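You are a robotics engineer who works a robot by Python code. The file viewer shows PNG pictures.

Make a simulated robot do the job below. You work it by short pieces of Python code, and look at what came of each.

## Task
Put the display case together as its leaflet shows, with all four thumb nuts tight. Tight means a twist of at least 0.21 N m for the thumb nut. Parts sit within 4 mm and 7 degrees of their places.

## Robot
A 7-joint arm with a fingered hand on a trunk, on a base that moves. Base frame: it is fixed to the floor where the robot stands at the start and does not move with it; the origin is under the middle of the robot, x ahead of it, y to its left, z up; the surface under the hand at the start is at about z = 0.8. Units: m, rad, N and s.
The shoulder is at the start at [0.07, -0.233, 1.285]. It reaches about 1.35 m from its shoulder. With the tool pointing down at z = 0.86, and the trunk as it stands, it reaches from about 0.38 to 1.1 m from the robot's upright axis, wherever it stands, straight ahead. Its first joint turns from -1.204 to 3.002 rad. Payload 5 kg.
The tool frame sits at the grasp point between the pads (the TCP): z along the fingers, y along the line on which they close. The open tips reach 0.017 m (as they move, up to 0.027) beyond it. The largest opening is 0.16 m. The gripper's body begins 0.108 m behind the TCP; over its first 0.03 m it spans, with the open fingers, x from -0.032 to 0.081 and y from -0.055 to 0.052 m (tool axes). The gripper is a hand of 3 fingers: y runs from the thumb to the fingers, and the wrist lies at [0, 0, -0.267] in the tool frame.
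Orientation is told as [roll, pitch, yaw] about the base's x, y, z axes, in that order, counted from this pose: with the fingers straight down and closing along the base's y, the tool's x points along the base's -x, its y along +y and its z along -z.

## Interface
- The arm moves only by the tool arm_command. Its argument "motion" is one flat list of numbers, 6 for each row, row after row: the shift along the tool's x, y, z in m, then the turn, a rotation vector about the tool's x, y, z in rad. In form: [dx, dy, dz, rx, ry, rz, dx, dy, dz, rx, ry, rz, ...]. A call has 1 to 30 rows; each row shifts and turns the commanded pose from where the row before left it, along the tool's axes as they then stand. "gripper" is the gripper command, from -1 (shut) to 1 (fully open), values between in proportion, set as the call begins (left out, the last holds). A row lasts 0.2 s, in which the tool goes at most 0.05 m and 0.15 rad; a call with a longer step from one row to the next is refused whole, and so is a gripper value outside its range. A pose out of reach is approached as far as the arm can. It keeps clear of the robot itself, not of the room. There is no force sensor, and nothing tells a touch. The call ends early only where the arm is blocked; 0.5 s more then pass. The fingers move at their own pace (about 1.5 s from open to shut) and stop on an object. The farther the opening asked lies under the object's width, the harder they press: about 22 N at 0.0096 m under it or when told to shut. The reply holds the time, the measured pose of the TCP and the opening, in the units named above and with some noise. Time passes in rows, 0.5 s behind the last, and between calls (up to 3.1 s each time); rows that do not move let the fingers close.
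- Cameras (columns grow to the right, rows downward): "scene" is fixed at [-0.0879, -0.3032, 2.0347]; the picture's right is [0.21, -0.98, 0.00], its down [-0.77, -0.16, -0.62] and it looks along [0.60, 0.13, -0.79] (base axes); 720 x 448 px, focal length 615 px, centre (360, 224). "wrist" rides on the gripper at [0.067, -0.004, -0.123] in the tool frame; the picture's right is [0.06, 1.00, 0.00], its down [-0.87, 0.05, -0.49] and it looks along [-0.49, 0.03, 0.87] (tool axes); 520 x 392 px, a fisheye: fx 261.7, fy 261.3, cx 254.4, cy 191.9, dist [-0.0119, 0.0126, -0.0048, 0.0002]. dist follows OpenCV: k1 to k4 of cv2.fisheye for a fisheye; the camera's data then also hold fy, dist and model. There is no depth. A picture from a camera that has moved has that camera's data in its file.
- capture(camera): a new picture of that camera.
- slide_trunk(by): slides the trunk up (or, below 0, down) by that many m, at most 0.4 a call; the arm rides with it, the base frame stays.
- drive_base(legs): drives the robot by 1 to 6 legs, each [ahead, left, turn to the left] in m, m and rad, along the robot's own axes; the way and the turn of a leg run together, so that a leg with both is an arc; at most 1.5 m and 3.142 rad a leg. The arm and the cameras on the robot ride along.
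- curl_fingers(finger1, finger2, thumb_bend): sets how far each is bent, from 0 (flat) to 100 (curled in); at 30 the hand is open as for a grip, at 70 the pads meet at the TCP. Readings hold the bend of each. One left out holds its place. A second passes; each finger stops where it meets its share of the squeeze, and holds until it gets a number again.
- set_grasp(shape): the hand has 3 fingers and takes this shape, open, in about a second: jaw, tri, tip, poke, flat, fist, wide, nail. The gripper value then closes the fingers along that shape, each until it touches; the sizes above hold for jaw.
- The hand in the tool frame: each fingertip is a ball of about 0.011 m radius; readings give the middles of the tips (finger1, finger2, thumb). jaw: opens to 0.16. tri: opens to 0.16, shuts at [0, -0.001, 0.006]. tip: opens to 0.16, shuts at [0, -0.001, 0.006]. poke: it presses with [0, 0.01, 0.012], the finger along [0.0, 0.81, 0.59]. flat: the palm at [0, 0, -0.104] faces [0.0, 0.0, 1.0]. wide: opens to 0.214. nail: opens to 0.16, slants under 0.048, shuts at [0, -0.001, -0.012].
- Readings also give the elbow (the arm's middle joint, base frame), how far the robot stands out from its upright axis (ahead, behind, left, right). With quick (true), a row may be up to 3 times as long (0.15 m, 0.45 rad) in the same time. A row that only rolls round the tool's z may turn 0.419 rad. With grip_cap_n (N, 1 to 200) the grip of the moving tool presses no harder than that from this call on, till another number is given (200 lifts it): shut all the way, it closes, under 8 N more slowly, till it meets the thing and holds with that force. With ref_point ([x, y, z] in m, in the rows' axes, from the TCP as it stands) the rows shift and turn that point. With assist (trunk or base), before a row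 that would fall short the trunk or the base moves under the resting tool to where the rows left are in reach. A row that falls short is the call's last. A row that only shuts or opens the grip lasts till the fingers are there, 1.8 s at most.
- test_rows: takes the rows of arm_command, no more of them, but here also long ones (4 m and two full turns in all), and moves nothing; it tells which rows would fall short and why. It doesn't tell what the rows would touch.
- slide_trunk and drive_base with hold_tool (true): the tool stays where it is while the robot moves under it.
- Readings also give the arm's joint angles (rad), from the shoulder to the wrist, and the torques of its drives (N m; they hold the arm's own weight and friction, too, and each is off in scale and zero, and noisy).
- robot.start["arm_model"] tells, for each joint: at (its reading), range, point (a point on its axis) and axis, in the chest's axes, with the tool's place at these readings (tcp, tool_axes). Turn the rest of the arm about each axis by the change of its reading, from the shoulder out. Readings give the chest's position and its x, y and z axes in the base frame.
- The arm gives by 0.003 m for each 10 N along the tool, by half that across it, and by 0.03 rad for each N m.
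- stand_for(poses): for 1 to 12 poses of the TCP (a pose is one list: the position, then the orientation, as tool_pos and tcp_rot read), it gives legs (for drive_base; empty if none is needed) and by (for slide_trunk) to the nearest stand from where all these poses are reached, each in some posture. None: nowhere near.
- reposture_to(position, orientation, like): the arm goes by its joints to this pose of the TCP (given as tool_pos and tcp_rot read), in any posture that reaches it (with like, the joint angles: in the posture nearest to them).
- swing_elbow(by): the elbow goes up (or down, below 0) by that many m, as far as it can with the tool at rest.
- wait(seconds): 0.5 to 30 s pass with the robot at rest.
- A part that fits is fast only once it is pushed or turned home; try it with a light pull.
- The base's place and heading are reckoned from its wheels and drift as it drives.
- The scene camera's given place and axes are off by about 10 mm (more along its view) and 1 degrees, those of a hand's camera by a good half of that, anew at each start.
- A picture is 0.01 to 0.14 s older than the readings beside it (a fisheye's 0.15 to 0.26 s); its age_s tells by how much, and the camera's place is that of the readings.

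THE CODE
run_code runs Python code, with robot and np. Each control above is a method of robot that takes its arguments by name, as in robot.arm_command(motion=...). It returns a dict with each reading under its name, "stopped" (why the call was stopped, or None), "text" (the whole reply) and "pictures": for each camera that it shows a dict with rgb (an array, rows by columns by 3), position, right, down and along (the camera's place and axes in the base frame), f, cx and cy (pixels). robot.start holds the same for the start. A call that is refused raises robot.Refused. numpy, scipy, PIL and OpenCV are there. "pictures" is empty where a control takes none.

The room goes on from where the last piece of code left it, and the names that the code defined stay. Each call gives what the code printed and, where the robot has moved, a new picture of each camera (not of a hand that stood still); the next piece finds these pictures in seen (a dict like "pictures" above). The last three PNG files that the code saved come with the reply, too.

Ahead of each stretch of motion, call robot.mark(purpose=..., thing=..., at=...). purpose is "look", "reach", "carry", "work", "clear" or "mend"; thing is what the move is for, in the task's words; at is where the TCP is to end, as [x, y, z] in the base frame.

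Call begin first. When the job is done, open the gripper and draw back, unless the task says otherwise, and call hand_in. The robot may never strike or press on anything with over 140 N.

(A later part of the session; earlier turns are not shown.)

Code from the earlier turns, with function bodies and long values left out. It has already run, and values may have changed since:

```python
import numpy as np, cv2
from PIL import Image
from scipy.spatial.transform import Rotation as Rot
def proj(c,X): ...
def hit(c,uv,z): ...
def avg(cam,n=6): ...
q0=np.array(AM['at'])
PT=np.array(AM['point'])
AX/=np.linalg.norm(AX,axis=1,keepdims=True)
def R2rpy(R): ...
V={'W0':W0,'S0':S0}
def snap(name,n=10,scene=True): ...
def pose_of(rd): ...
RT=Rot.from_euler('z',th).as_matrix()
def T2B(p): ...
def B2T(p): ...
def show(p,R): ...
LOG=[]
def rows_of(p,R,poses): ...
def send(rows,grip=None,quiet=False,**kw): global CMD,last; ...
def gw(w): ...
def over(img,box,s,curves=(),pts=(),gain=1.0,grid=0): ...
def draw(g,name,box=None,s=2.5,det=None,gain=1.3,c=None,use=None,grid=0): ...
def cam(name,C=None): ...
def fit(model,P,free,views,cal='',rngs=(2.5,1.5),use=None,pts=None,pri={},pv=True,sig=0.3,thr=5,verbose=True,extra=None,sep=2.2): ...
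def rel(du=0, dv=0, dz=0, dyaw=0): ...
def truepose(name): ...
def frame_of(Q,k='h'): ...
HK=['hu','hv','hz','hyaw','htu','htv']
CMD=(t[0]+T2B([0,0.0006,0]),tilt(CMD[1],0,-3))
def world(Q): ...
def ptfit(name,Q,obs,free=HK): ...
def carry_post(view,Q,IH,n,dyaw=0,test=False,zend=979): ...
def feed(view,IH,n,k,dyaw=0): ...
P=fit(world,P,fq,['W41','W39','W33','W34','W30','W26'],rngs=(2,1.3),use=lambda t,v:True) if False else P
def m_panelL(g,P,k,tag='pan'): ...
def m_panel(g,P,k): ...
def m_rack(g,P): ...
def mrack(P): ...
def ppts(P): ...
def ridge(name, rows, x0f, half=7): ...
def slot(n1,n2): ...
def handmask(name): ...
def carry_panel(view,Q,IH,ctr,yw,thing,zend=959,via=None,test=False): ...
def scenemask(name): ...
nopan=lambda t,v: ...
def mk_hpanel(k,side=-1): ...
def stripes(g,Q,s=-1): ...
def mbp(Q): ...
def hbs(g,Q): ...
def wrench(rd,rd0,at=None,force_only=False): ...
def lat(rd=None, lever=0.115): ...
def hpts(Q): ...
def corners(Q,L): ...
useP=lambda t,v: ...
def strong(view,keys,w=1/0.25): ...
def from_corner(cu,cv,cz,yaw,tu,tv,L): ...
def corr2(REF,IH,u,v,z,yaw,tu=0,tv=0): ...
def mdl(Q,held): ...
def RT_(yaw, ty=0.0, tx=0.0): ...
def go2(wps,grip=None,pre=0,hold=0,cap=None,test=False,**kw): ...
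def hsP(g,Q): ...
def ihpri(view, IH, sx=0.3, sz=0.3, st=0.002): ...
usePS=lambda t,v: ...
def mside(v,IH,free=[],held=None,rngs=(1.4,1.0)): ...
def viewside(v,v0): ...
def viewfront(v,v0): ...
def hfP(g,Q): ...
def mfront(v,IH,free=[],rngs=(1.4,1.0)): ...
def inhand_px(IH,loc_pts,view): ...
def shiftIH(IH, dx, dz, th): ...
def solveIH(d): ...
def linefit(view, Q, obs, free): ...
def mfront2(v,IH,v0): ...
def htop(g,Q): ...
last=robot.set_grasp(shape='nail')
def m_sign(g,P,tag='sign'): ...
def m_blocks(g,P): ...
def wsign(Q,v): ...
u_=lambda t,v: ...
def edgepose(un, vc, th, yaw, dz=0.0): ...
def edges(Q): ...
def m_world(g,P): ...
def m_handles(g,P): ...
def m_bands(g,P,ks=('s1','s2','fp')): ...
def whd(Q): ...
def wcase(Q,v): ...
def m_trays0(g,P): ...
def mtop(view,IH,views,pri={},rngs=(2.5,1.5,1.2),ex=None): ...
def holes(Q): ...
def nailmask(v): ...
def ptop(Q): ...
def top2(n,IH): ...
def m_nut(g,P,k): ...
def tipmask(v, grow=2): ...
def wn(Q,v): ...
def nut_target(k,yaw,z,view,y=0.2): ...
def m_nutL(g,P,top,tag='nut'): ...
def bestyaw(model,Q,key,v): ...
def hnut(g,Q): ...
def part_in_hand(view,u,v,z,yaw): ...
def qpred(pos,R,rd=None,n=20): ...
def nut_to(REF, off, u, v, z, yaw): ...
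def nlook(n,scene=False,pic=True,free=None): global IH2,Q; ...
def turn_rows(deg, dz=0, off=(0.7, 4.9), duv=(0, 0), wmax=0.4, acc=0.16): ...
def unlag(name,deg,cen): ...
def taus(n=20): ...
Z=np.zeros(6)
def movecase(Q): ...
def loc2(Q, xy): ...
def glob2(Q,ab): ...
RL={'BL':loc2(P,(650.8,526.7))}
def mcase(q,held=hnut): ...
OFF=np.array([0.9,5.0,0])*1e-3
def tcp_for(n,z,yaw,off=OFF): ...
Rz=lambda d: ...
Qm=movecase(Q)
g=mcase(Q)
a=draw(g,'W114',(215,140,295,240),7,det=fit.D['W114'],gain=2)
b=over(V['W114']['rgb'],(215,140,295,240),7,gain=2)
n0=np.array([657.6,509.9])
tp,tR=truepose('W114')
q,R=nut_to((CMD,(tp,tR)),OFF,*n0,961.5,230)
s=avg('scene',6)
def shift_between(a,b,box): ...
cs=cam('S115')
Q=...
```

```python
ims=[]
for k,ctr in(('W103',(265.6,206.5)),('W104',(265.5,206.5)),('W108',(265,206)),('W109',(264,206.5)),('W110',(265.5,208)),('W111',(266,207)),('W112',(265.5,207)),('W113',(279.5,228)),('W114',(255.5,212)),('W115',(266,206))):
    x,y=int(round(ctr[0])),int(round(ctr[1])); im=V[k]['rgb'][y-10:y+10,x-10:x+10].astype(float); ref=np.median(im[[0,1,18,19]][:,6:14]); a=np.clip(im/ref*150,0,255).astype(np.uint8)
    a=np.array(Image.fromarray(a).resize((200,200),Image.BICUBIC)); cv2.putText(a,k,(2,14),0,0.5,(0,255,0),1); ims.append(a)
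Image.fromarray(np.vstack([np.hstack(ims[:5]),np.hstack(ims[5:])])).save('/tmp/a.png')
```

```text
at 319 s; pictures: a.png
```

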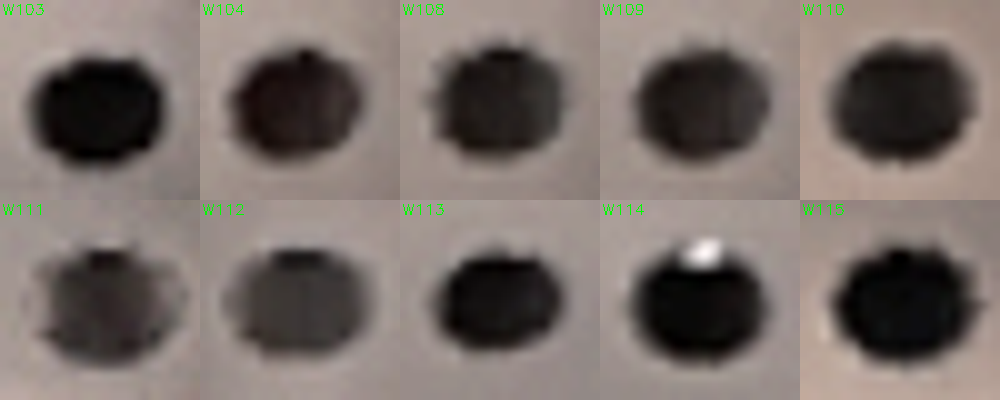

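```python
for k,ctr in(('W111',(266,207)),('W112',(265.5,207)),('W114',(255.5,212)),('W115',(266,206))):
    x,y=int(round(ctr[0])),int(round(ctr[1])); print(k); print(V[k]['rgb'][y-8:y+8,x-3:x+4,1].T)
def feats(rd):
    q=np.array(rd['joint angles']); R=np.eye(3);t=np.zeros(3);ps=[];ax=[];Rs=[];ts=[]
    for i in range(7):
        ps.append(R@PT[i]+t);ax.append(R@AX[i]); Ri=Rot.from_rotvec(AX[i]*(q[i]-q0[i])).as_matrix(); t=t+R@(PT[i]-Ri@PT[i]);R=R@Ri; Rs.append(R); ts.append(t)
    gv=np.array(rd['chest axes'])@np.array([0,0,1.]); F=np.zeros((7,28))
    for i in range(7):
        for j in range(i,7):
            w=np.cross(gv,ax[i]); F[i,4*j]=w@(ps[j]-ps[i]); F[i,4*j+1:4*j+4]=w@Rs[j]
    return F
FF=np.array([feats(L['rd']) for L in LOG]); TT=np.array([L['rd']['joint torques'] for L in LOG]); GM=[]
for i in range(7):
    A=np.c_[FF[:,i],np.ones(len(LOG))]; w=np.ones(len(LOG)); s=[1,1.2,.8,.6,.1,.08,.05][i]
    for it in range(20):
        x=np.linalg.solve(A.T@(A*w[:,None])+np.eye(29)*s*s/400,A.T@(w*TT[:,i])); r=TT[:,i]-A@x; w=1/(1+(r/s/1.5)**2)
    GM.append(x); print(i,(1.48*np.median(np.abs(r))).round(2),end='; ')
def force(rd=None):
    rd=rd or last; F=feats(rd); z=dict(rd); z['joint torques']=[np.r_[F[i],1]@GM[i] for i in range(7)]
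    f,res=wrench(rd,z,force_only=True); return f[0].round(1),round(rd['joint torques'][6]-0.08,2),res
print()
for L in LOG[-14:]: print(show(*L['cmd'])[:42],force(L['rd']))
```

```text
W111
[[32 32 29 24 15  9 10 11 11 12 10 10 10 17 26 32]
 [32 31 27 16 11  9  9 10 10 10 10 10 10 15 23 34]
 [32 31 28  7  4  8  9  8  9  9 11 11 12 13 21 34]
 [32 32 32  6  5  9  9  8  8  8  9 10 10 12 19 33]
 [33 32 32  7  6  9 10  9  9  9  9 10 10 11 19 33]
 [31 31 28 13  9 11 11 11 10 10  9  9  7 11 21 33]
 [30 30 25 21 15 12 12 12 12 11 10 10  8 14 24 32]]
W112
[[47 47 45 21 15 16 17 17 18 17 17 15 16 28 42 46]
 [47 47 43 11  9 15 16 17 17 17 17 17 16 28 42 48]
 [47 47 41 10  8 15 16 17 17 17 17 17 17 30 43 48]
 [48 47 44 10 10 16 15 16 16 16 16 16 16 29 43 49]
 [48 47 43 11 10 17 17 17 17 18 17 18 16 29 43 49]
 [48 48 43 20 15 16 17 17 17 18 18 19 18 31 45 49]
 [47 46 45 32 21 16 17 17 18 18 18 18 22 37 48 48]]
W114
[[51 48 42 27 12  0  3  3  3  3  3  1  1 15 37 49]
 [51 48 43 47 30  2  3  3  3  3  3  2  0 12 32 50]
 [50 50 57 69 45  4  2  3  3  3  3  3  2 12 31 50]
 [50 51 73 80 50  3  1  3  3  3  3  4  2 13 33 50]
 [51 51 69 65 37  2  3  4  4  4  5  6  1 11 29 49]
 [50 49 50 36 17  0  4  5  5  5  6  5  2 16 38 50]
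 [50 49 48 36 18  2  3  6  6  5  5  3  9 27 46 49]]
W115
[[41 40 36 26  6  1  3  3  4  4  4  4  3 16 36 49]
 [41 38 30 14  4  1  3  3  4  4  6  5  3 10 33 50]
 [40 38 27  1  1  1  3  3  3  4  4  4  3  9 32 49]
 [40 39 28  2  1  2  3  2  3  4  4  4  2  8 27 44]
 [40 40 32 11  3  2  3  3  4  4  4  4  3 10 31 46]
 [40 39 31 12  4  1  3  4  4  4  4  4  2 14 34 49]
 [40 38 29 12  4  1  3  4  4  4  4  3  5 20 37 48]]
0 0.6; 1 0.98; 2 0.52; 3 0.42; 4 0.13; 5 0.08; 6 0.05; 
uvz [ 644.9  530.1 1001.7] yaw -109.66 zax (array([ 0.2,  0. , -0.7]), -0.01, array([-0.2,  0.6,  0.2,  0.5, -0. , -0.2,  0. ]))
uvz [647.1 528.3 975.7] yaw -109.66 zaxis( (array([-0.1,  0. , -0.2]), 0.01, array([-0.8, -0.1,  0.1, -0.9,  0. ,  0.3, -0.2]))
uvz [647.6 528.1 970.5] yaw -109.66 zaxis( (array([-0.2, -0.1,  0.8]), -0.11, array([-0.1, -0.2,  0.5,  0. , -0.1, -0. ,  1. ]))
uvz [647.8 527.9 968. ] yaw -109.66 zaxis( (array([-0.8,  0.5,  1. ]), -0.02, array([-0.2,  0.6,  0.2,  0.4, -0. , -0.1,  0.1]))
uvz [647.8 527.6 964.5] yaw -109.66 zaxis( (array([-0. ,  1.6, -0.8]), 0.07, array([-0.2, -0.5,  0.2, -0.5, -0. ,  0.2, -0.8]))
uvz [648.  527.3 961.5] yaw -109.66 zaxis( (array([-1. ,  4.1,  3. ]), -0.19, array([-0.4,  0.5, -0.5, -0.3,  0.2,  0.1,  1.8]))
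uvz [655.  531.3 961. ] yaw 142.34 zaxis(u (array([-5.6, -2.8,  6.7]), -0.01, array([ 0.3, -0.4,  0.1,  0.1, -0.1, -0. ,  0. ]))
uvz [655.  523.  960.7] yaw 34.34 zaxis(u, (array([-5.6, -1.8,  6.5]), -0.14, array([ 0. , -0.3,  0.1, -0.3, -0. ,  0.1,  1.3]))
uvz [646.3 524.3 960.4] yaw -73.66 zaxis(u (array([-0. ,  5.2,  2.5]), 0.07, array([-0.1,  0.8, -0.3,  0.7,  0.1, -0.2, -0.8]))
uvz [646.7 528.1 961.2] yaw -109.66 zaxis( (array([14. , -9.3,  5.5]), 0.11, array([-0.6,  0.6,  0.9,  0.4, -0.2, -0.2, -1.2]))
uvz [659.8 512.5 962. ] yaw -139.96 zaxis( (array([-0.1,  0.1,  0.5]), -0.11, array([ 0. , -0.1,  0.1,  0. , -0. , -0. ,  1. ]))
uvz [654.5 513.5 963.5] yaw -129.67 zaxis( (array([ 0.2,  0.6, -0.5]), 0.0, array([ 0.1,  0.5, -0.3,  0.5,  0.1, -0.2, -0.1]))
uvz [654.5 513.5 963.5] yaw -129.67 zaxis( (array([ 1.9, -2.7, -1.1]), -0.11, array([ 0.1, -0.5,  0.3, -0.2, -0.1,  0.1,  1. ]))
uvz [663.3 508.5 961.9] yaw 50.33 zaxis(u, (array([-3.2,  7.6, -3.7]), -0.02, array([ 0.3, -0. ,  0. ,  0.6, -0. , -0.2,  0.1]))
at 319 s; pictures: none, as the robot has not moved
```

```python
send(turn_rows(70,-0.9,off=(1.5,5.0),duv=(-0.8,1.8),wmax=0.33,acc=0.12)+[Z]); print(force())
if force()[1]<0.15:
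    f=force()[0]; send(turn_rows(56,-0.5,off=(1.5,5.0),duv=f[:2]*0.2,wmax=0.33,acc=0.12)+[Z,Z]); print(force())
print(last['fingertips']); nlook('116')
```

```text
t 320.2 cmd  uvz [657.4 507.1 961. ] yaw -19.67 zaxis(u,v) [-5.2  3.1] mrad
   meas uvz [658.3 506.9 959.7] yaw -19.79 zaxis(u,v) [-2.9  0.5] mrad w 0.0169 bend [70.0, 72.0, 57.0]
   q [0.073, 1.895, -0.321, 1.92, -1.23, 0.216, 1.602] tau [12.92, 68.71, 16.1, -5.08, -1.57, -0.17, 0.09]
(array([ 0.8,  4.5, -0.7]), 0.01, array([-0. ,  0.3, -0.3, -0.3,  0.1,  0.1, -0.2]))
t 321.7 cmd  uvz [653.4 510.5 960.6] yaw -75.67 zaxis(u,v) [-5.2  3.1] mrad
   meas uvz [655.4 509.5 960.5] yaw -76.16 zaxis(u,v) [-3.1  6.3] mrad w 0.0167 bend [71.0, 72.0, 57.0]
   q [0.059, 1.913, -0.319, 1.929, -1.208, 0.229, 2.599] tau [13.79, 63.3, 18.67, -1.14, 1.61, 1.7, -0.05]
(array([ 5. , -6.1,  2.6]), -0.13, array([-0.2,  0.3, -0.3, -0.4,  0.1,  0.2,  1.2]))
[[0.0157, 0.0205, -0.0123], [-0.0146, 0.0175, -0.0121], [-0.0002, -0.0201, -0.0138]]
hu 658.39(0.15), hv 510.19(0.26), hz 962.68(0.39), hyaw 66.50(1.00), htu -9.73(6.48), htv 7.89(8.45)
   W116 n 1121 med 0.34 in 0.66 [-1.4  0.3  1.   0.9  1.4 -2. ]
tool uvz [654.5 507.2 959.8] yaw -76.12 zaxis(u,v) [-3.9  6.6] mrad | in hand [ 1.95  4.49 -2.84]
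at 322 s; pictures: scene, wrist, a.png
```

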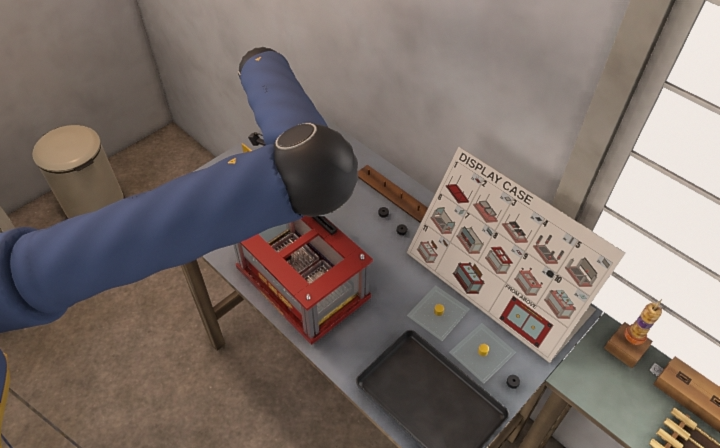

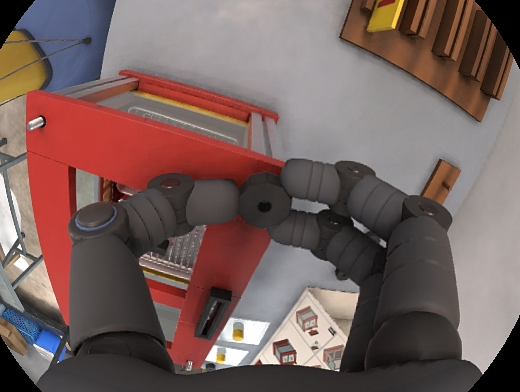

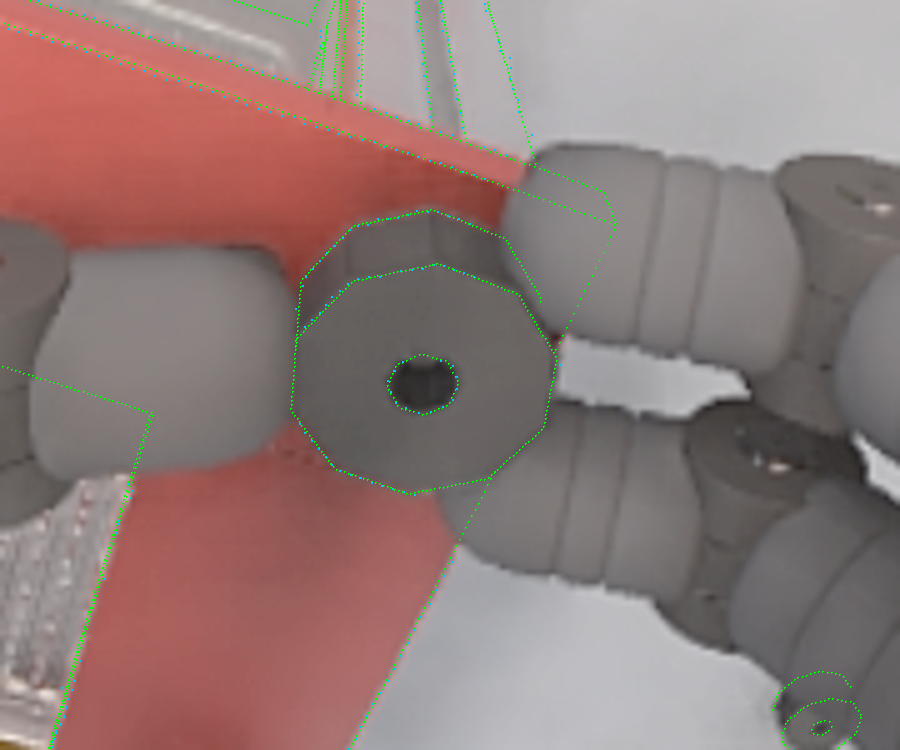

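```python
def rewind_rows(C,zend,deg=288,off=(1.0,3.3),up=7.0,wmax=0.38):
    A=np.radians(deg); head=[0.06,0.145,0.26]; tail=[0.26,0.145,0.06]; rest=A-sum(head)-sum(tail); n=int(np.ceil(rest/wmax)); pr=np.array(head+[rest/n]*n+tail)
    s=np.cumsum(pr)/pr.sum(); p,R=CMD; o=np.array([off[0],off[1],0])*1e-3; c0=B2T(p+R@o)*1e3; zt=c0[2]+up; N=len(pr)
    zs=[c0[2]+up*0.55]+[zt]*(N-3)+[zt+(zend-zt)*0.6,zend]; f=np.r_[0.5,np.ones(N-1)]; poses=[]
    for x,z,ff in zip(s,zs,f):
        Rn=R@Rot.from_rotvec([0,0,-A*x]).as_matrix(); c=c0[:2]+(np.array(C)-c0[:2])*ff; poses.append((T2B(np.r_[c,z]*1e-3)-Rn@o,Rn))
    rows=rows_of(p,R,poses)
    for r_ in rows: r_[3:5]=0
    return rows
CC=np.array([658.4,511.7])
send([Z]+rewind_rows(CC,963.8)+[Z,Z],gw(0.040)); print(force(),last['fingertips'])
def nopen(n,yaw,z=962.,scene=True):
    global Q
    snap(n,scene=scene); tipmask('W'+n); Q=dict(P); r=glob2(P,RL[RODN]); Q.update(zip(HK,(r[0],r[1],z,yaw,0,0)))
    fit(world,P,[],['W'+n],rngs=(4,2),use=useT,verbose=False)
    Q=fit(mcase,Q,['hu','hv','hz','hyaw'],['W'+n],rngs=(3,2,1.3,1.3),use=useT,pri=dict(hz=(z,1.0)))
    p,R=frame_of(Q); tp,tR=truepose('W'+n); print('tool',show(tp,tR),'in hand',(tR.T@(p-tp)*1e3).round(2),'on frame',loc2(P,(Q['hu'],Q['hv'])).round(2))
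    Image.fromarray(draw(mcase(Q),'W'+n,(160,120,360,290),4.5,det=fit.D['W'+n],gain=1.8)).save('/tmp/a.png')
useT=lambda t,v:t.startswith(('top','win','ohn','table','rack','onut','sign','base'))
RODN='BL'; RL['BL']=np.array([74.1,126.0])
nopen('117',66.5)
def casemoved(a,b):
    cs=cam(b); out=[]
    for nm,ab in(('FL',(-85,135)),('BR',(85,-135)),('FR',(-85,-135))):
        m=proj(cs,T2B(np.r_[glob2(P,ab),960]*1e-3)); x,y=m.round().astype(int)
        try: d=shift_between(a,b,(x-10,y-10,x+10,y+10)); out.append((nm,((B2T(hit(cs,m+d,0.96))-B2T(hit(cs,m,0.96)))[:2]*1e3).round(1)))
        except Exception as e: out.append((nm,None))
    print(out)
casemoved('S115','S117')
```

```text
t 326.9 cmd  uvz [655.8 513.9 963.8] yaw -147.67 zaxis(u,v) [-5.2  3.1] mrad
   meas uvz [655.9 512.6 963.1] yaw -147.62 zaxis(u,v) [-3.   4.6] mrad w 0.0403 bend [64.0, 65.0, 50.0]
   q [-0.286, 2.356, -0.51, 1.969, -0.517, 0.412, -2.231] tau [19.81, 55.13, 8.93, -9.24, 0.06, 0.09, 0.04]
(array([ 0.5, -0.2,  0.1]), -0.04, array([-0.1,  0.5, -0.1,  0.3,  0. , -0.1,  0.3])) [[0.015, 0.0305, -0.012], [-0.0143, 0.0296, -0.0116], [-0.0005, -0.0317, -0.0136]]
hu 657.79(0.15), hv 510.00(0.13), hz 962.41(0.29), hyaw 73.71(0.76)
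   W117 n 911 med 0.17 in 0.87 [-2.5 -0.1  0.9  0.9 -0.4  2.4]
tool uvz [654.2 513.3 962.2] yaw -147.89 zaxis(u,v) [-4.8  4.4] mrad in hand [ 1.27  4.71 -0.22] on frame [ 73.47 125.57]
[('FL', array([-0.1,  0.2])), ('BR', array([-0.,  0.])), ('FR', array([-0., -0.]))]
at 327 s; pictures: scene, wrist, a.png
```

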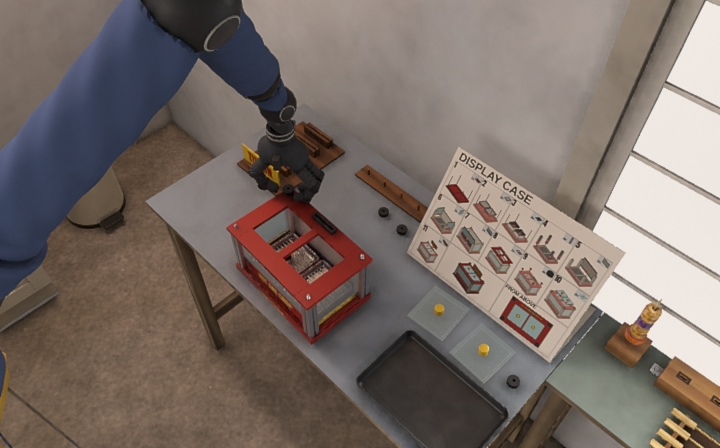

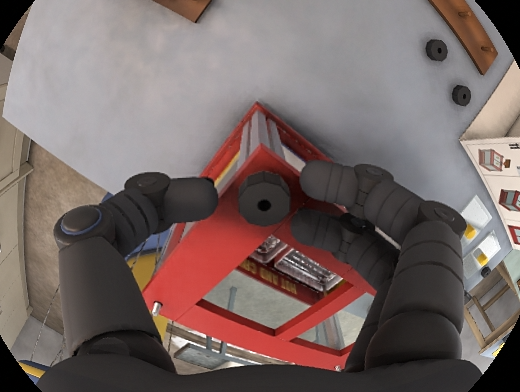

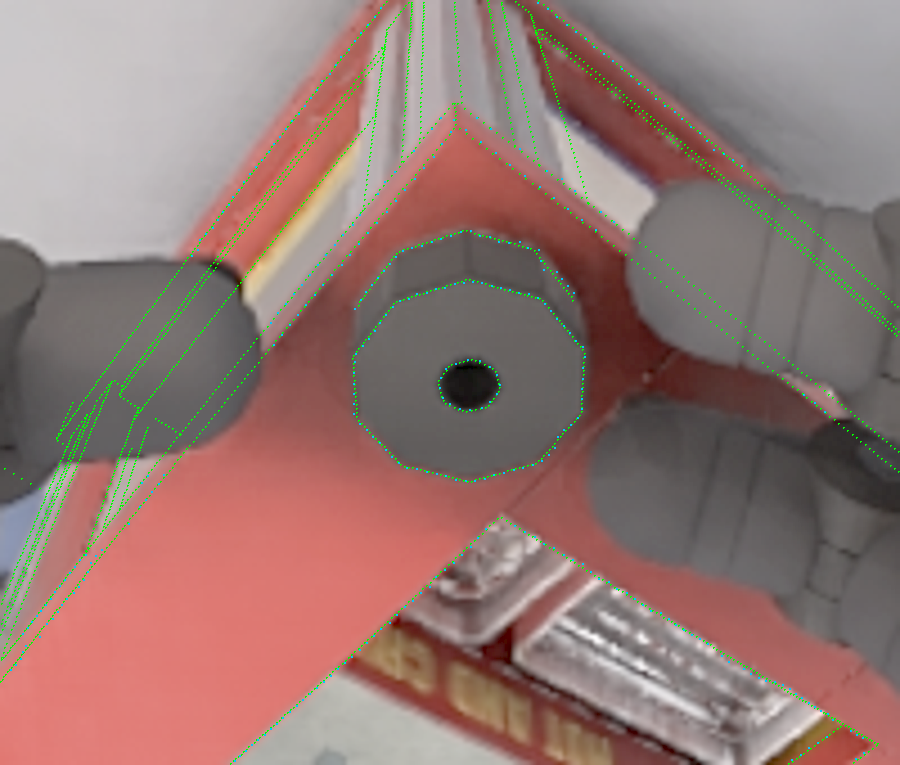

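```python
OFF2=(1.0,3.4)
def stroke(degs,pitch=1.1,off=OFF2,k=0.12,lim=0.14,wmax=0.38):
    f=np.zeros(3)
    for d in degs:
        send(turn_rows(d,-pitch*d/360,off=off,duv=f[:2]*k,wmax=wmax,acc=0.13)+[Z],quiet=True); f,t7,_=force()
        print('t',last['t'],show(*CMD)[:42],'F',f,'twist',t7,'q7',last['joint angles'][6],'w',last['gripper_width'],'yaw lag %.1f'%((np.degrees(R2rpy(RT.T@pose_of(last)[1])[2]-R2rpy(RT.T@CMD[1])[2])+180)%360-180))
        if t7>lim or last['stopped'] or np.hypot(*f[:2])>12: return False
    return True
send([np.array([0,0.0012,0,0,0,0]),Z,Z,Z],-1,grip_cap_n=14); print(force(),last['fingertips'])
stroke([144,144])
```

```text
t 328.2 cmd  uvz [656.4 512.9 963.8] yaw -147.67 zaxis(u,v) [-5.2  3.1] mrad
   meas uvz [657.2 511.2 964. ] yaw -147.62 zaxis(u,v) [-4.7  3.5] mrad w 0.0171 bend [71.0, 71.0, 56.0]
   q [-0.286, 2.356, -0.51, 1.967, -0.517, 0.414, -2.229] tau [19.54, 55.85, 9.16, -8.62, 0.31, 0.21, 0.1]
(array([ 0.9, -0.9,  0.5]), 0.02, array([ 0.1, -0.2,  0. , -0.1, -0. ,  0. , -0.3])) [[0.0148, 0.0191, -0.0109], [-0.0154, 0.0185, -0.0119], [-0.0005, -0.0229, -0.0122]]
t 330.5 uvz [662.6 510.3 963.3] yaw 68.33 zaxis(u, F [-7.1  2.7 -3.1] twist 0.0 q7 0.136 w 0.0156 yaw lag -0.3
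t 332.7 uvz [655.2 509.1 962.9] yaw -75.67 zaxis(u F [ 3.2  9.5 -2.5] twist -0.04 q7 2.594 w 0.0156 yaw lag -0.4
at 333 s; pictures: scene, wrist
```

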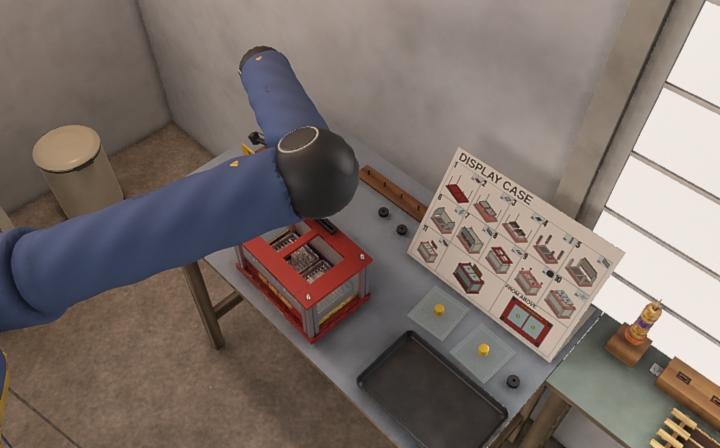

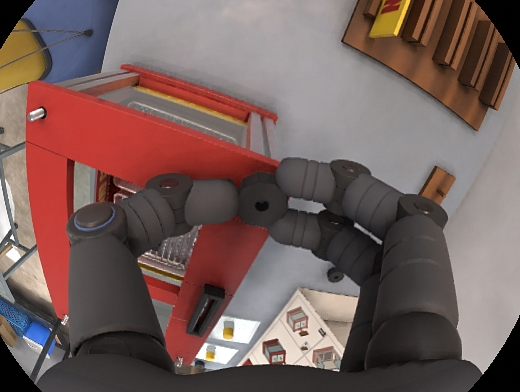

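```python
send([Z]+rewind_rows(CC+[0.3,-0.5],963.3,off=(1.0,3.3))+[Z,Z],gw(0.040)); print(force(),last['fingertips'])
nopen('118',73.)
casemoved('S117','S118')
```

```text
t 337.9 cmd  uvz [656.1 513.4 963.3] yaw -147.67 zaxis(u,v) [-5.2  3.1] mrad
   meas uvz [655.5 511.6 961.9] yaw -147.57 zaxis(u,v) [-4.7  3.5] mrad w 0.0388 bend [64.0, 65.0, 50.0]
   q [-0.265, 2.33, -0.492, 1.97, -0.565, 0.401, -2.246] tau [19.39, 55.72, 9.03, -9.49, 0.05, 0.04, 0.09]
(array([ 0.2, -0. ,  0.3]), 0.01, array([-0.2,  0.7,  0.4,  0.7, -0.1, -0.3, -0.2])) [[0.015, 0.0313, -0.0125], [-0.0152, 0.0298, -0.0113], [0.0003, -0.0324, -0.0135]]
hu 657.92(0.15), hv 510.10(0.13), hz 961.99(0.29), hyaw 79.17(0.74)
   W118 n 924 med 0.17 in 0.87 [-0.7 -0.3  1.   0.2  0.3 -0.5]
tool uvz [653.6 512.  961.5] yaw -147.75 zaxis(u,v) [-3.8  2.2] mrad in hand [ 2.62  3.89 -0.46] on frame [ 73.6  125.67]
[('FL', array([-0.1, -0. ])), ('BR', array([-0.1, -0.1])), ('FR', array([-0., -0.]))]
at 338 s; pictures: scene, wrist, a.png
```

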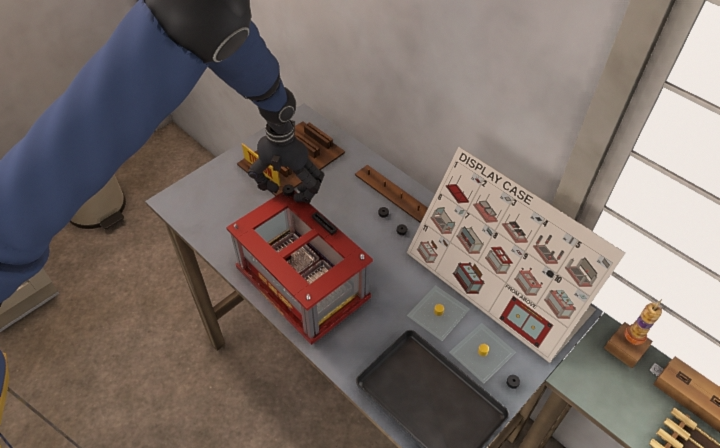

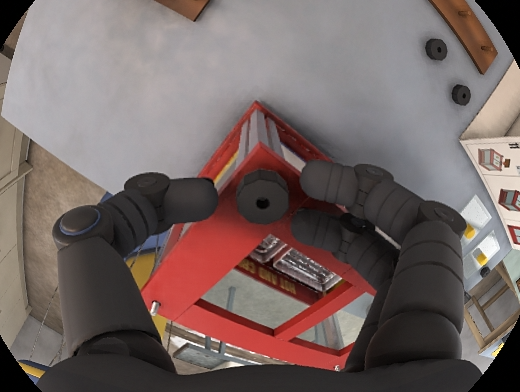

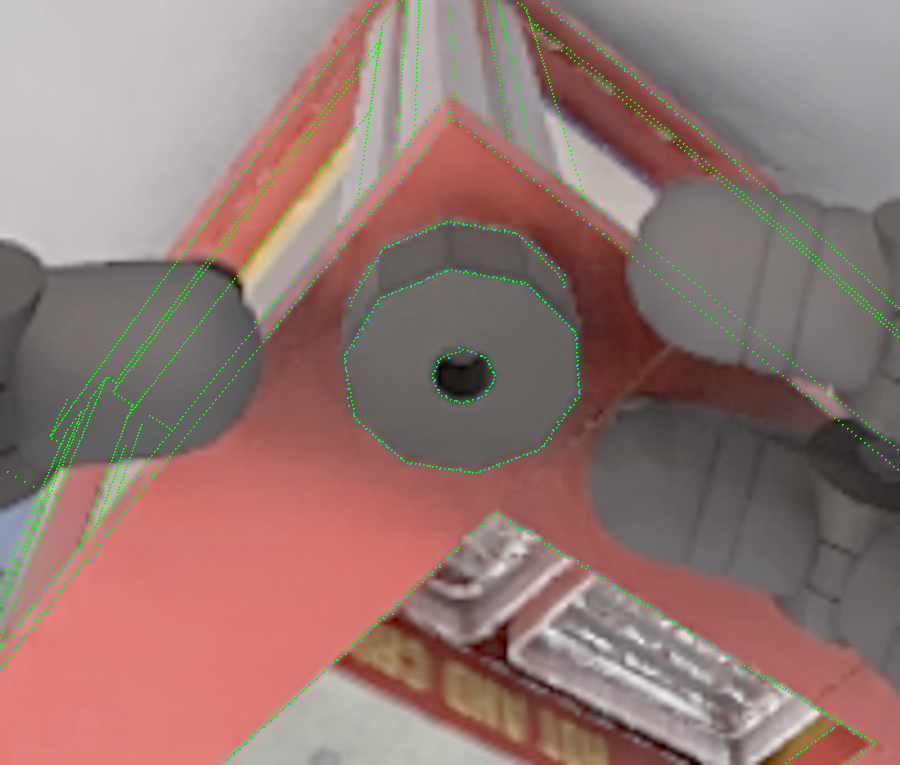

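```python
send([np.array([0.0013,0.0005,0,0,0,0]),Z,Z,Z],-1,grip_cap_n=14); print(force(),last['fingertips'])
stroke([96,96,96],pitch=1.0,off=(0.5,2.6))
```

```text
t 339.2 cmd  uvz [657.5 513.7 963.3] yaw -147.67 zaxis(u,v) [-5.2  3.1] mrad
   meas uvz [657.6 511.5 963.3] yaw -147.68 zaxis(u,v) [-4.7  3.5] mrad w 0.0173 bend [71.0, 72.0, 56.0]
   q [-0.265, 2.33, -0.492, 1.967, -0.565, 0.405, -2.246] tau [19.1, 56.27, 9.49, -8.72, 0.04, 0.05, 0.13]
(array([ 0.4, -0.1,  0.8]), 0.05, array([-0.1,  0.2, -0.2, -0.1,  0.1,  0. , -0.6])) [[0.015, 0.0192, -0.0113], [-0.0152, 0.0165, -0.0111], [0.0, -0.0224, -0.0127]]
t 341.0 uvz [661.4 513.4 963. ] yaw 116.33 zaxis(u F [-5.4 -1.3 -0.3] twist -0.07 q7 -0.675 w 0.0158 yaw lag 0.0
t 342.7 uvz [660.  509.4 962.8] yaw 20.33 zaxis(u, F [-1.4  3.7 -2.4] twist -0.04 q7 0.929 w 0.0157 yaw lag -0.1
t 344.5 uvz [656.1 511.  962.5] yaw -75.67 zaxis(u F [ 4.3  0.6 -1.2] twist 0.04 q7 2.585 w 0.0154 yaw lag -0.3
at 345 s; pictures: scene, wrist
```

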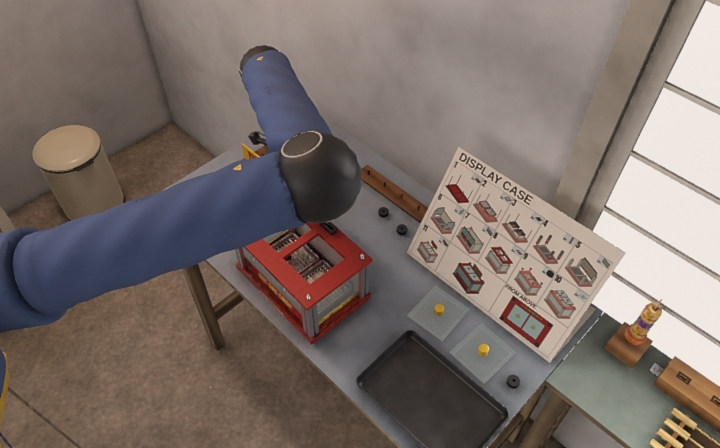

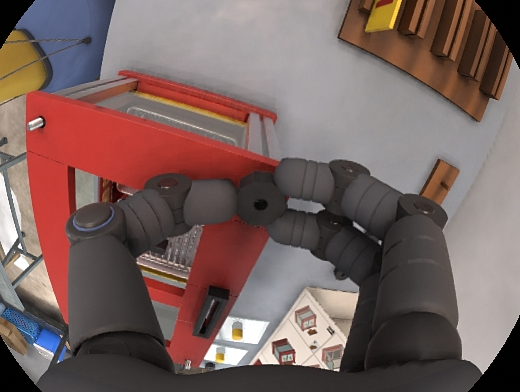

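```python
send([Z]+rewind_rows(CC+[1.2,0.0],963.0,off=(1.0,3.3))+[Z,Z],gw(0.040)); print(force(),last['fingertips'])
nopen('119',82.,z=961.2)
casemoved('S118','S119')
```

```text
t 349.8 cmd  uvz [657.  513.9 963. ] yaw -147.67 zaxis(u,v) [-5.2  3.1] mrad
   meas uvz [657.2 512.9 962.7] yaw -147.79 zaxis(u,v) [-2.   2.9] mrad w 0.0396 bend [64.0, 64.0, 50.0]
   q [-0.291, 2.356, -0.506, 1.967, -0.517, 0.41, -2.225] tau [18.69, 56.52, 8.76, -9.49, 0.06, -0.19, 0.02]
(array([-0.5, -0. ,  1.1]), -0.06, array([ 0.7, -0.7, -0.2, -0. , -0. ,  0. ,  0.5])) [[0.0144, 0.0312, -0.0115], [-0.0149, 0.0306, -0.0119], [0.0003, -0.0317, -0.0132]]
hu 657.92(0.15), hv 510.13(0.13), hz 961.29(0.29), hyaw 82.96(0.76)
   W119 n 904 med 0.17 in 0.87 [-0.2  0.3  1.5 -0.6  0.7 -0. ]
tool uvz [655.5 512.  960.8] yaw -148.01 zaxis(u,v) [-4.5  4.1] mrad in hand [ 1.05  2.81 -0.52] on frame [ 73.6 125.7]
[('FL', array([-0., -0.])), ('BR', array([0. , 0.1])), ('FR', array([-0., -0.]))]
at 350 s; pictures: scene, wrist, a.png
```

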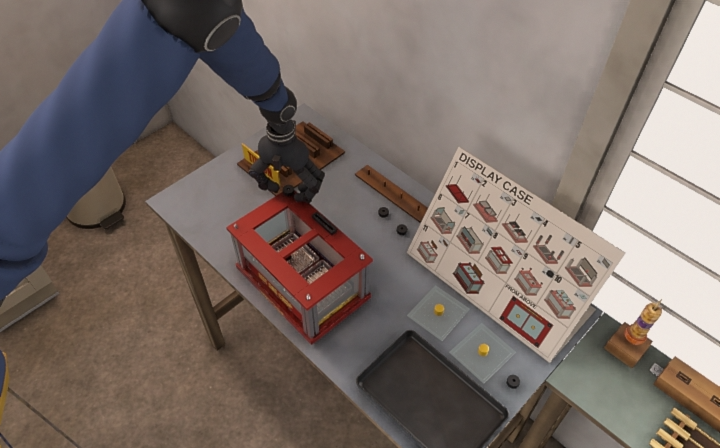

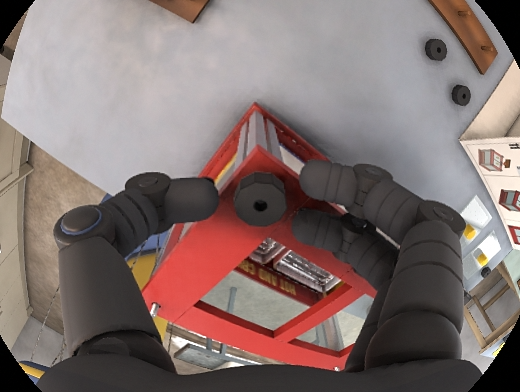

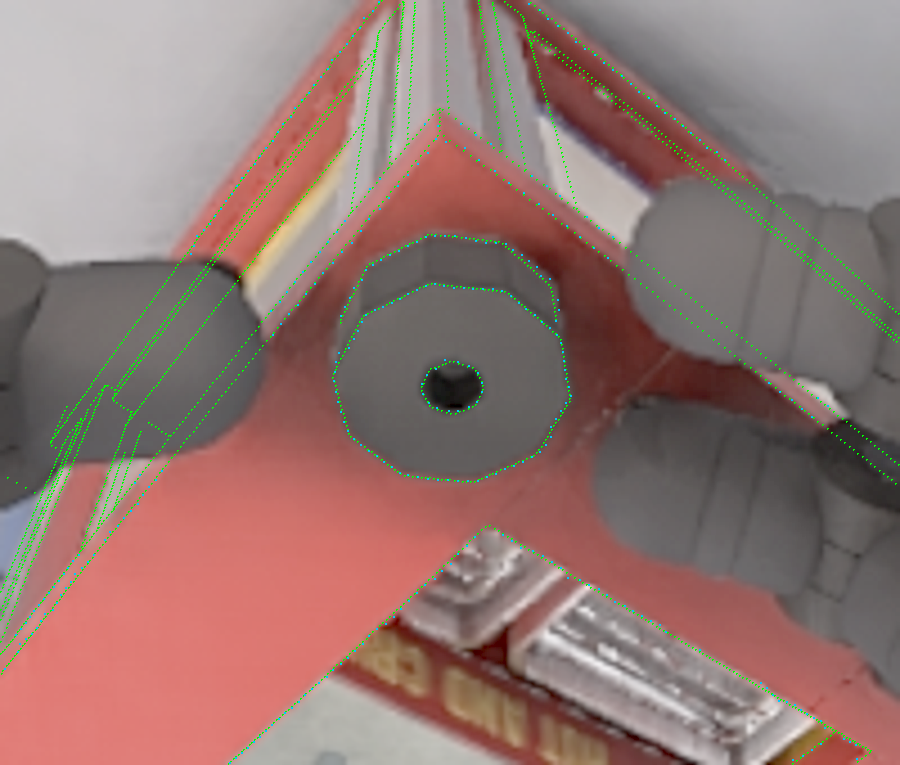

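```python
send(turn_rows(-13,0.3,off=(1.0,2.8),acc=0.12)+[Z,Z,Z],-1,grip_cap_n=14); print(force(),last['fingertips'])
stroke([76,76,76,76],pitch=0.8,off=(0.5,2.4))
```

```text
t 351.3 cmd  uvz [656.6 513.4 963.3] yaw -134.67 zaxis(u,v) [-5.2  3.1] mrad
   meas uvz [656.9 512.8 963.2] yaw -134.95 zaxis(u,v) [-8.2  3.8] mrad w 0.0189 bend [71.0, 71.0, 56.0]
   q [-0.276, 2.339, -0.496, 1.965, -0.55, 0.412, -2.463] tau [19.17, 55.44, 9.79, -8.51, 0.66, 0.47, 0.02]
(array([ 1.6, -2. ,  0.7]), -0.06, array([ 0.2,  0.3,  0.5,  0.8, -0.1, -0.3,  0.5])) [[0.0148, 0.0193, -0.0115], [-0.0153, 0.0199, -0.0124], [-0.0005, -0.0218, -0.0135]]
t 352.9 uvz [659.5 514.4 963.1] yaw 149.33 zaxis(u F [ 2.3 -4.2  1.1] twist -0.05 q7 -1.222 w 0.016 yaw lag -0.3
t 354.4 uvz [661.4 511.3 963. ] yaw 73.33 zaxis(u, F [-2.1 -0.6 -2.7] twist -0.13 q7 0.038 w 0.0161 yaw lag -0.3
t 355.9 uvz [659.1 509.1 962.8] yaw -2.67 zaxis(u, F [-4.4  3.3 -3.4] twist -0.01 q7 1.316 w 0.016 yaw lag -0.1
t 357.5 uvz [655.9 510.9 962.6] yaw -78.67 zaxis(u F [ 0.4  6.2 -5.6] twist 0.0 q7 2.651 w 0.0159 yaw lag -0.5
at 358 s; pictures: scene, wrist
```

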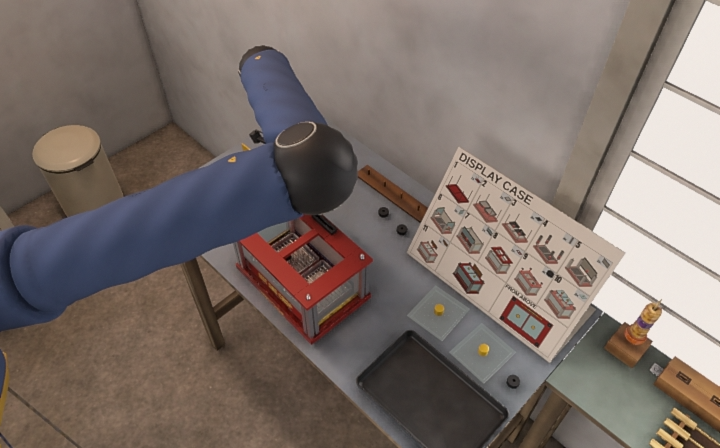

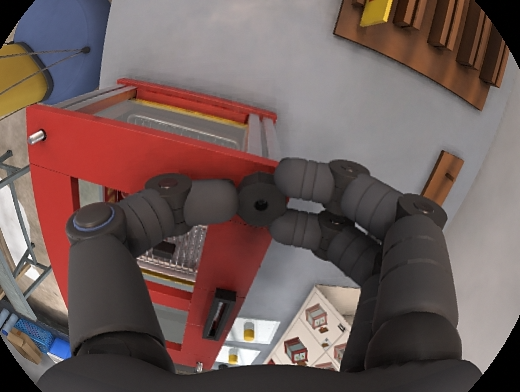

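```python
send([Z]+rewind_rows(CC+[1.2,0.0],963.0,deg=300,off=(1.0,3.3))+[Z,Z],gw(0.040)); print(force(),last['fingertips'])
snap('120'); tipmask('W120')
def nopen(n,z=962.,yaw=None):
    global Q
    Q=dict(P); r=glob2(P,RL[RODN]); Q.update(zip(HK,(r[0],r[1],z,0,0,0))); v='W'+n
    fit(world,P,[],[v],rngs=(4,2),use=useT,verbose=False)
    Q=fit(mcase,Q,['hu','hv'],[v],rngs=(4,2),use=useT,verbose=False)
    Q['hyaw']=bestyaw(mcase,Q,'hyaw',v) if yaw is None else yaw
    Q=fit(mcase,Q,['hu','hv','hz','hyaw'],[v],rngs=(2,1.3,1.3,1.3),use=useT,pri=dict(hz=(z,1.0)))
    p,R=frame_of(Q); tp,tR=truepose(v); nopen.ih=tR.T@(p-tp)*1e3; nopen.mis=(np.degrees(R2rpy(RT.T@tR)[2])-Q['hyaw']+18)%36-18
    print('tool',show(tp,tR),'in hand',nopen.ih.round(2),'on frame',loc2(P,(Q['hu'],Q['hv'])).round(2),'hand-nut yaw %.1f'%nopen.mis)
    Image.fromarray(draw(mcase(Q),v,(160,120,360,290),4.5,det=fit.D[v],gain=1.8)).save('/tmp/a.png')
nopen('120',z=960.5)
casemoved('S119','S120')
```

```text
t 363.0 cmd  uvz [656.7 513.5 963. ] yaw -138.67 zaxis(u,v) [-5.2  3.1] mrad
   meas uvz [656.8 511.7 962.8] yaw -138.90 zaxis(u,v) [-1.   2.5] mrad w 0.0375 bend [64.0, 65.0, 50.0]
   q [-0.274, 2.337, -0.496, 1.97, -0.552, 0.401, -2.395] tau [19.9, 57.16, 9.37, -8.85, 0.05, -0.12, 0.05]
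(array([-0.1, -0.1, -0.1]), -0.03, array([-0.3, -0.3, -0.1, -0.7,  0. ,  0.3,  0.2])) [[0.0145, 0.0308, -0.0116], [-0.015, 0.03, -0.0123], [-0.0005, -0.032, -0.0124]]
hu 658.16(0.14), hv 510.25(0.14), hz 960.66(0.29), hyaw 1.30(0.75)
   W120 n 889 med 0.17 in 0.84 [-1.9  0.6  0.3 -0.1  1.1  0.3]
tool uvz [654.9 512.3 961.9] yaw -138.96 zaxis(u,v) [-1.6  1.8] mrad in hand [1.05 3.7  1.2 ] on frame [ 73.83 125.83] hand-nut yaw 3.7
[('FL', array([0., 0.])), ('BR', array([0. , 0.1])), ('FR', array([ 0., -0.]))]
at 363 s; pictures: scene, wrist, a.png
```

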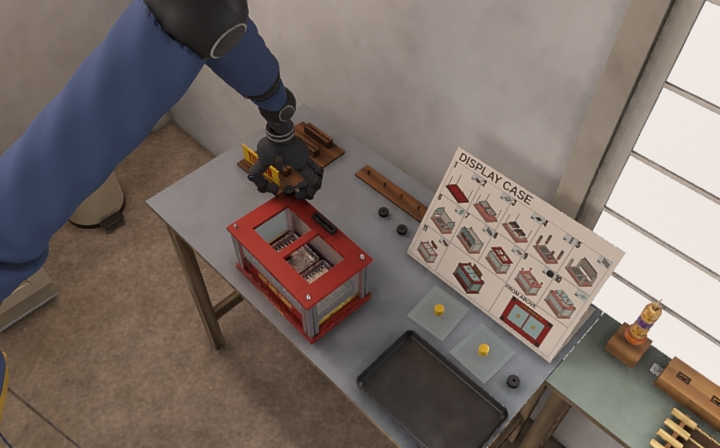

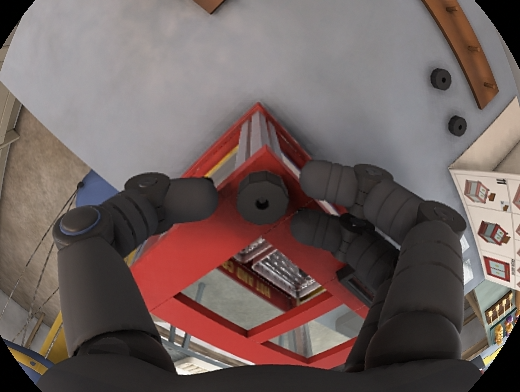

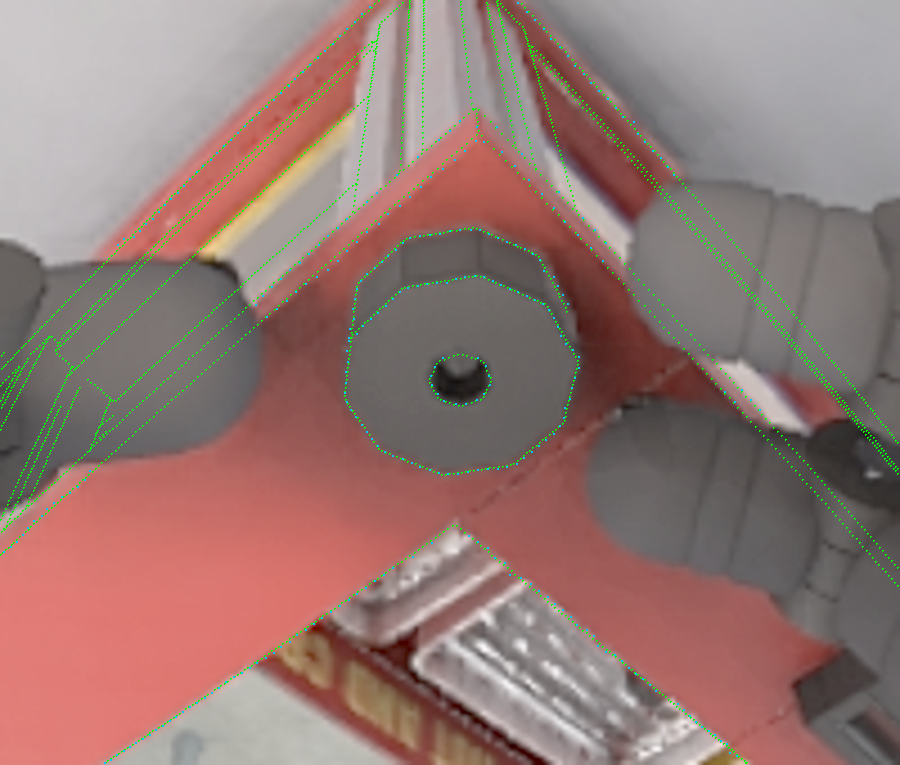

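```python
send([np.array([0,0.0006,0.0004,0,0,0]),Z,Z,Z],-1,grip_cap_n=14); print(force(),last['fingertips'])
stroke([60,60,60,60,60],pitch=0.8,off=(0.5,2.5))
```

```text
t 365.2 cmd  uvz [657.1 513.1 962.6] yaw -138.67 zaxis(u,v) [-5.2  3.1] mrad
   meas uvz [656.7 511.9 962.6] yaw -138.90 zaxis(u,v) [-1.   2.5] mrad w 0.0178 bend [71.0, 72.0, 56.0]
   q [-0.274, 2.337, -0.496, 1.97, -0.552, 0.4, -2.393] tau [20.5, 56.34, 10.34, -8.83, 0.59, 0.03, 0.13]
(array([ 0.2, -1.7, -0.2]), 0.05, array([-0.5,  0.2,  0. , -0.3,  0. ,  0.1, -0.6])) [[0.0159, 0.0194, -0.0113], [-0.0154, 0.0188, -0.0126], [-0.0002, -0.0208, -0.0147]]
t 366.7 uvz [659.4 514.  962.5] yaw 161.33 zaxis(u F [-3.9  1.7 -1.3] twist -0.09 q7 -1.414 w 0.0164 yaw lag -0.3
t 368.1 uvz [661.  512.7 962.3] yaw 101.33 zaxis(u F [-1.9  1.9 -3. ] twist -0.09 q7 -0.424 w 0.0164 yaw lag -0.5
t 369.4 uvz [660.4 510.4 962.2] yaw 41.33 zaxis(u, F [-1.6  5.3 -3.1] twist 0.05 q7 0.578 w 0.0166 yaw lag -0.5
t 370.8 uvz [657.9 510.1 962.1] yaw -18.67 zaxis(u F [ 1.2  1.9 -1.8] twist -0.06 q7 1.59 w 0.0165 yaw lag -0.1
t 372.1 uvz [656.  511.8 961.9] yaw -78.67 zaxis(u F [ 0.4  9.3 -7.8] twist 0.18 q7 2.648 w 0.0156 yaw lag -0.1
at 372 s; pictures: scene, wrist
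```

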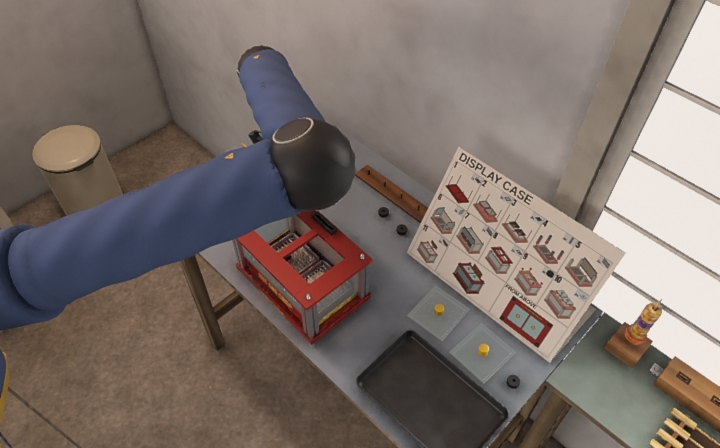

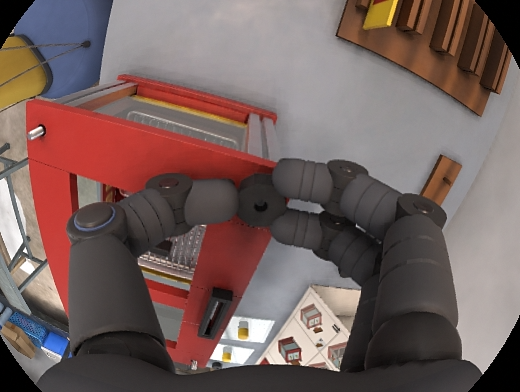

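```python
send(turn_rows(12,-0.8,off=(0.5,2.5),duv=(0,1.2),acc=0.07)+[Z,Z],grip_cap_n=22); print(force(),last['fingertips'])
snap('121'); tipmask('W121'); nopen('121',z=959.7); casemoved('S120','S121')
```

```text
t 373.2 cmd  uvz [655.8 513.5 961.1] yaw -90.67 zaxis(u,v) [-5.2  3.1] mrad
   meas uvz [657.1 512.1 960.5] yaw -90.66 zaxis(u,v) [-7.5  2. ] mrad w 0.0158 bend [73.0, 72.0, 57.0]
   q [0.049, 1.897, -0.295, 1.922, -1.232, 0.223, 2.848] tau [14.55, 68.97, 15.85, -4.4, -1.07, 0.2, 0.39]
(array([ 1.8,  2.8, -1. ]), 0.31, array([-0.6, -0.3,  0.7, -0.2, -0.1,  0. , -3.2])) [[0.0158, 0.0165, -0.013], [-0.0148, 0.0177, -0.0124], [-0.0004, -0.0201, -0.0138]]
hu 658.35(0.12), hv 510.59(0.27), hz 959.92(0.45), hyaw 34.61(1.07)
   W121 n 725 med 0.31 in 0.70 [-0.2  1.1  2.1  2.8  1.5 -2.3]
tool uvz [655.2 510.7 959.9] yaw -90.61 zaxis(u,v) [-8.5  3.2] mrad in hand [-0.06  3.2  -0.  ] on frame [ 74.01 126.17] hand-nut yaw -17.2
[('FL', None), ('BR', array([-0.,  0.])), ('FR', array([-0. ,  0.1]))]
at 373 s; pictures: scene, wrist, a.png
```

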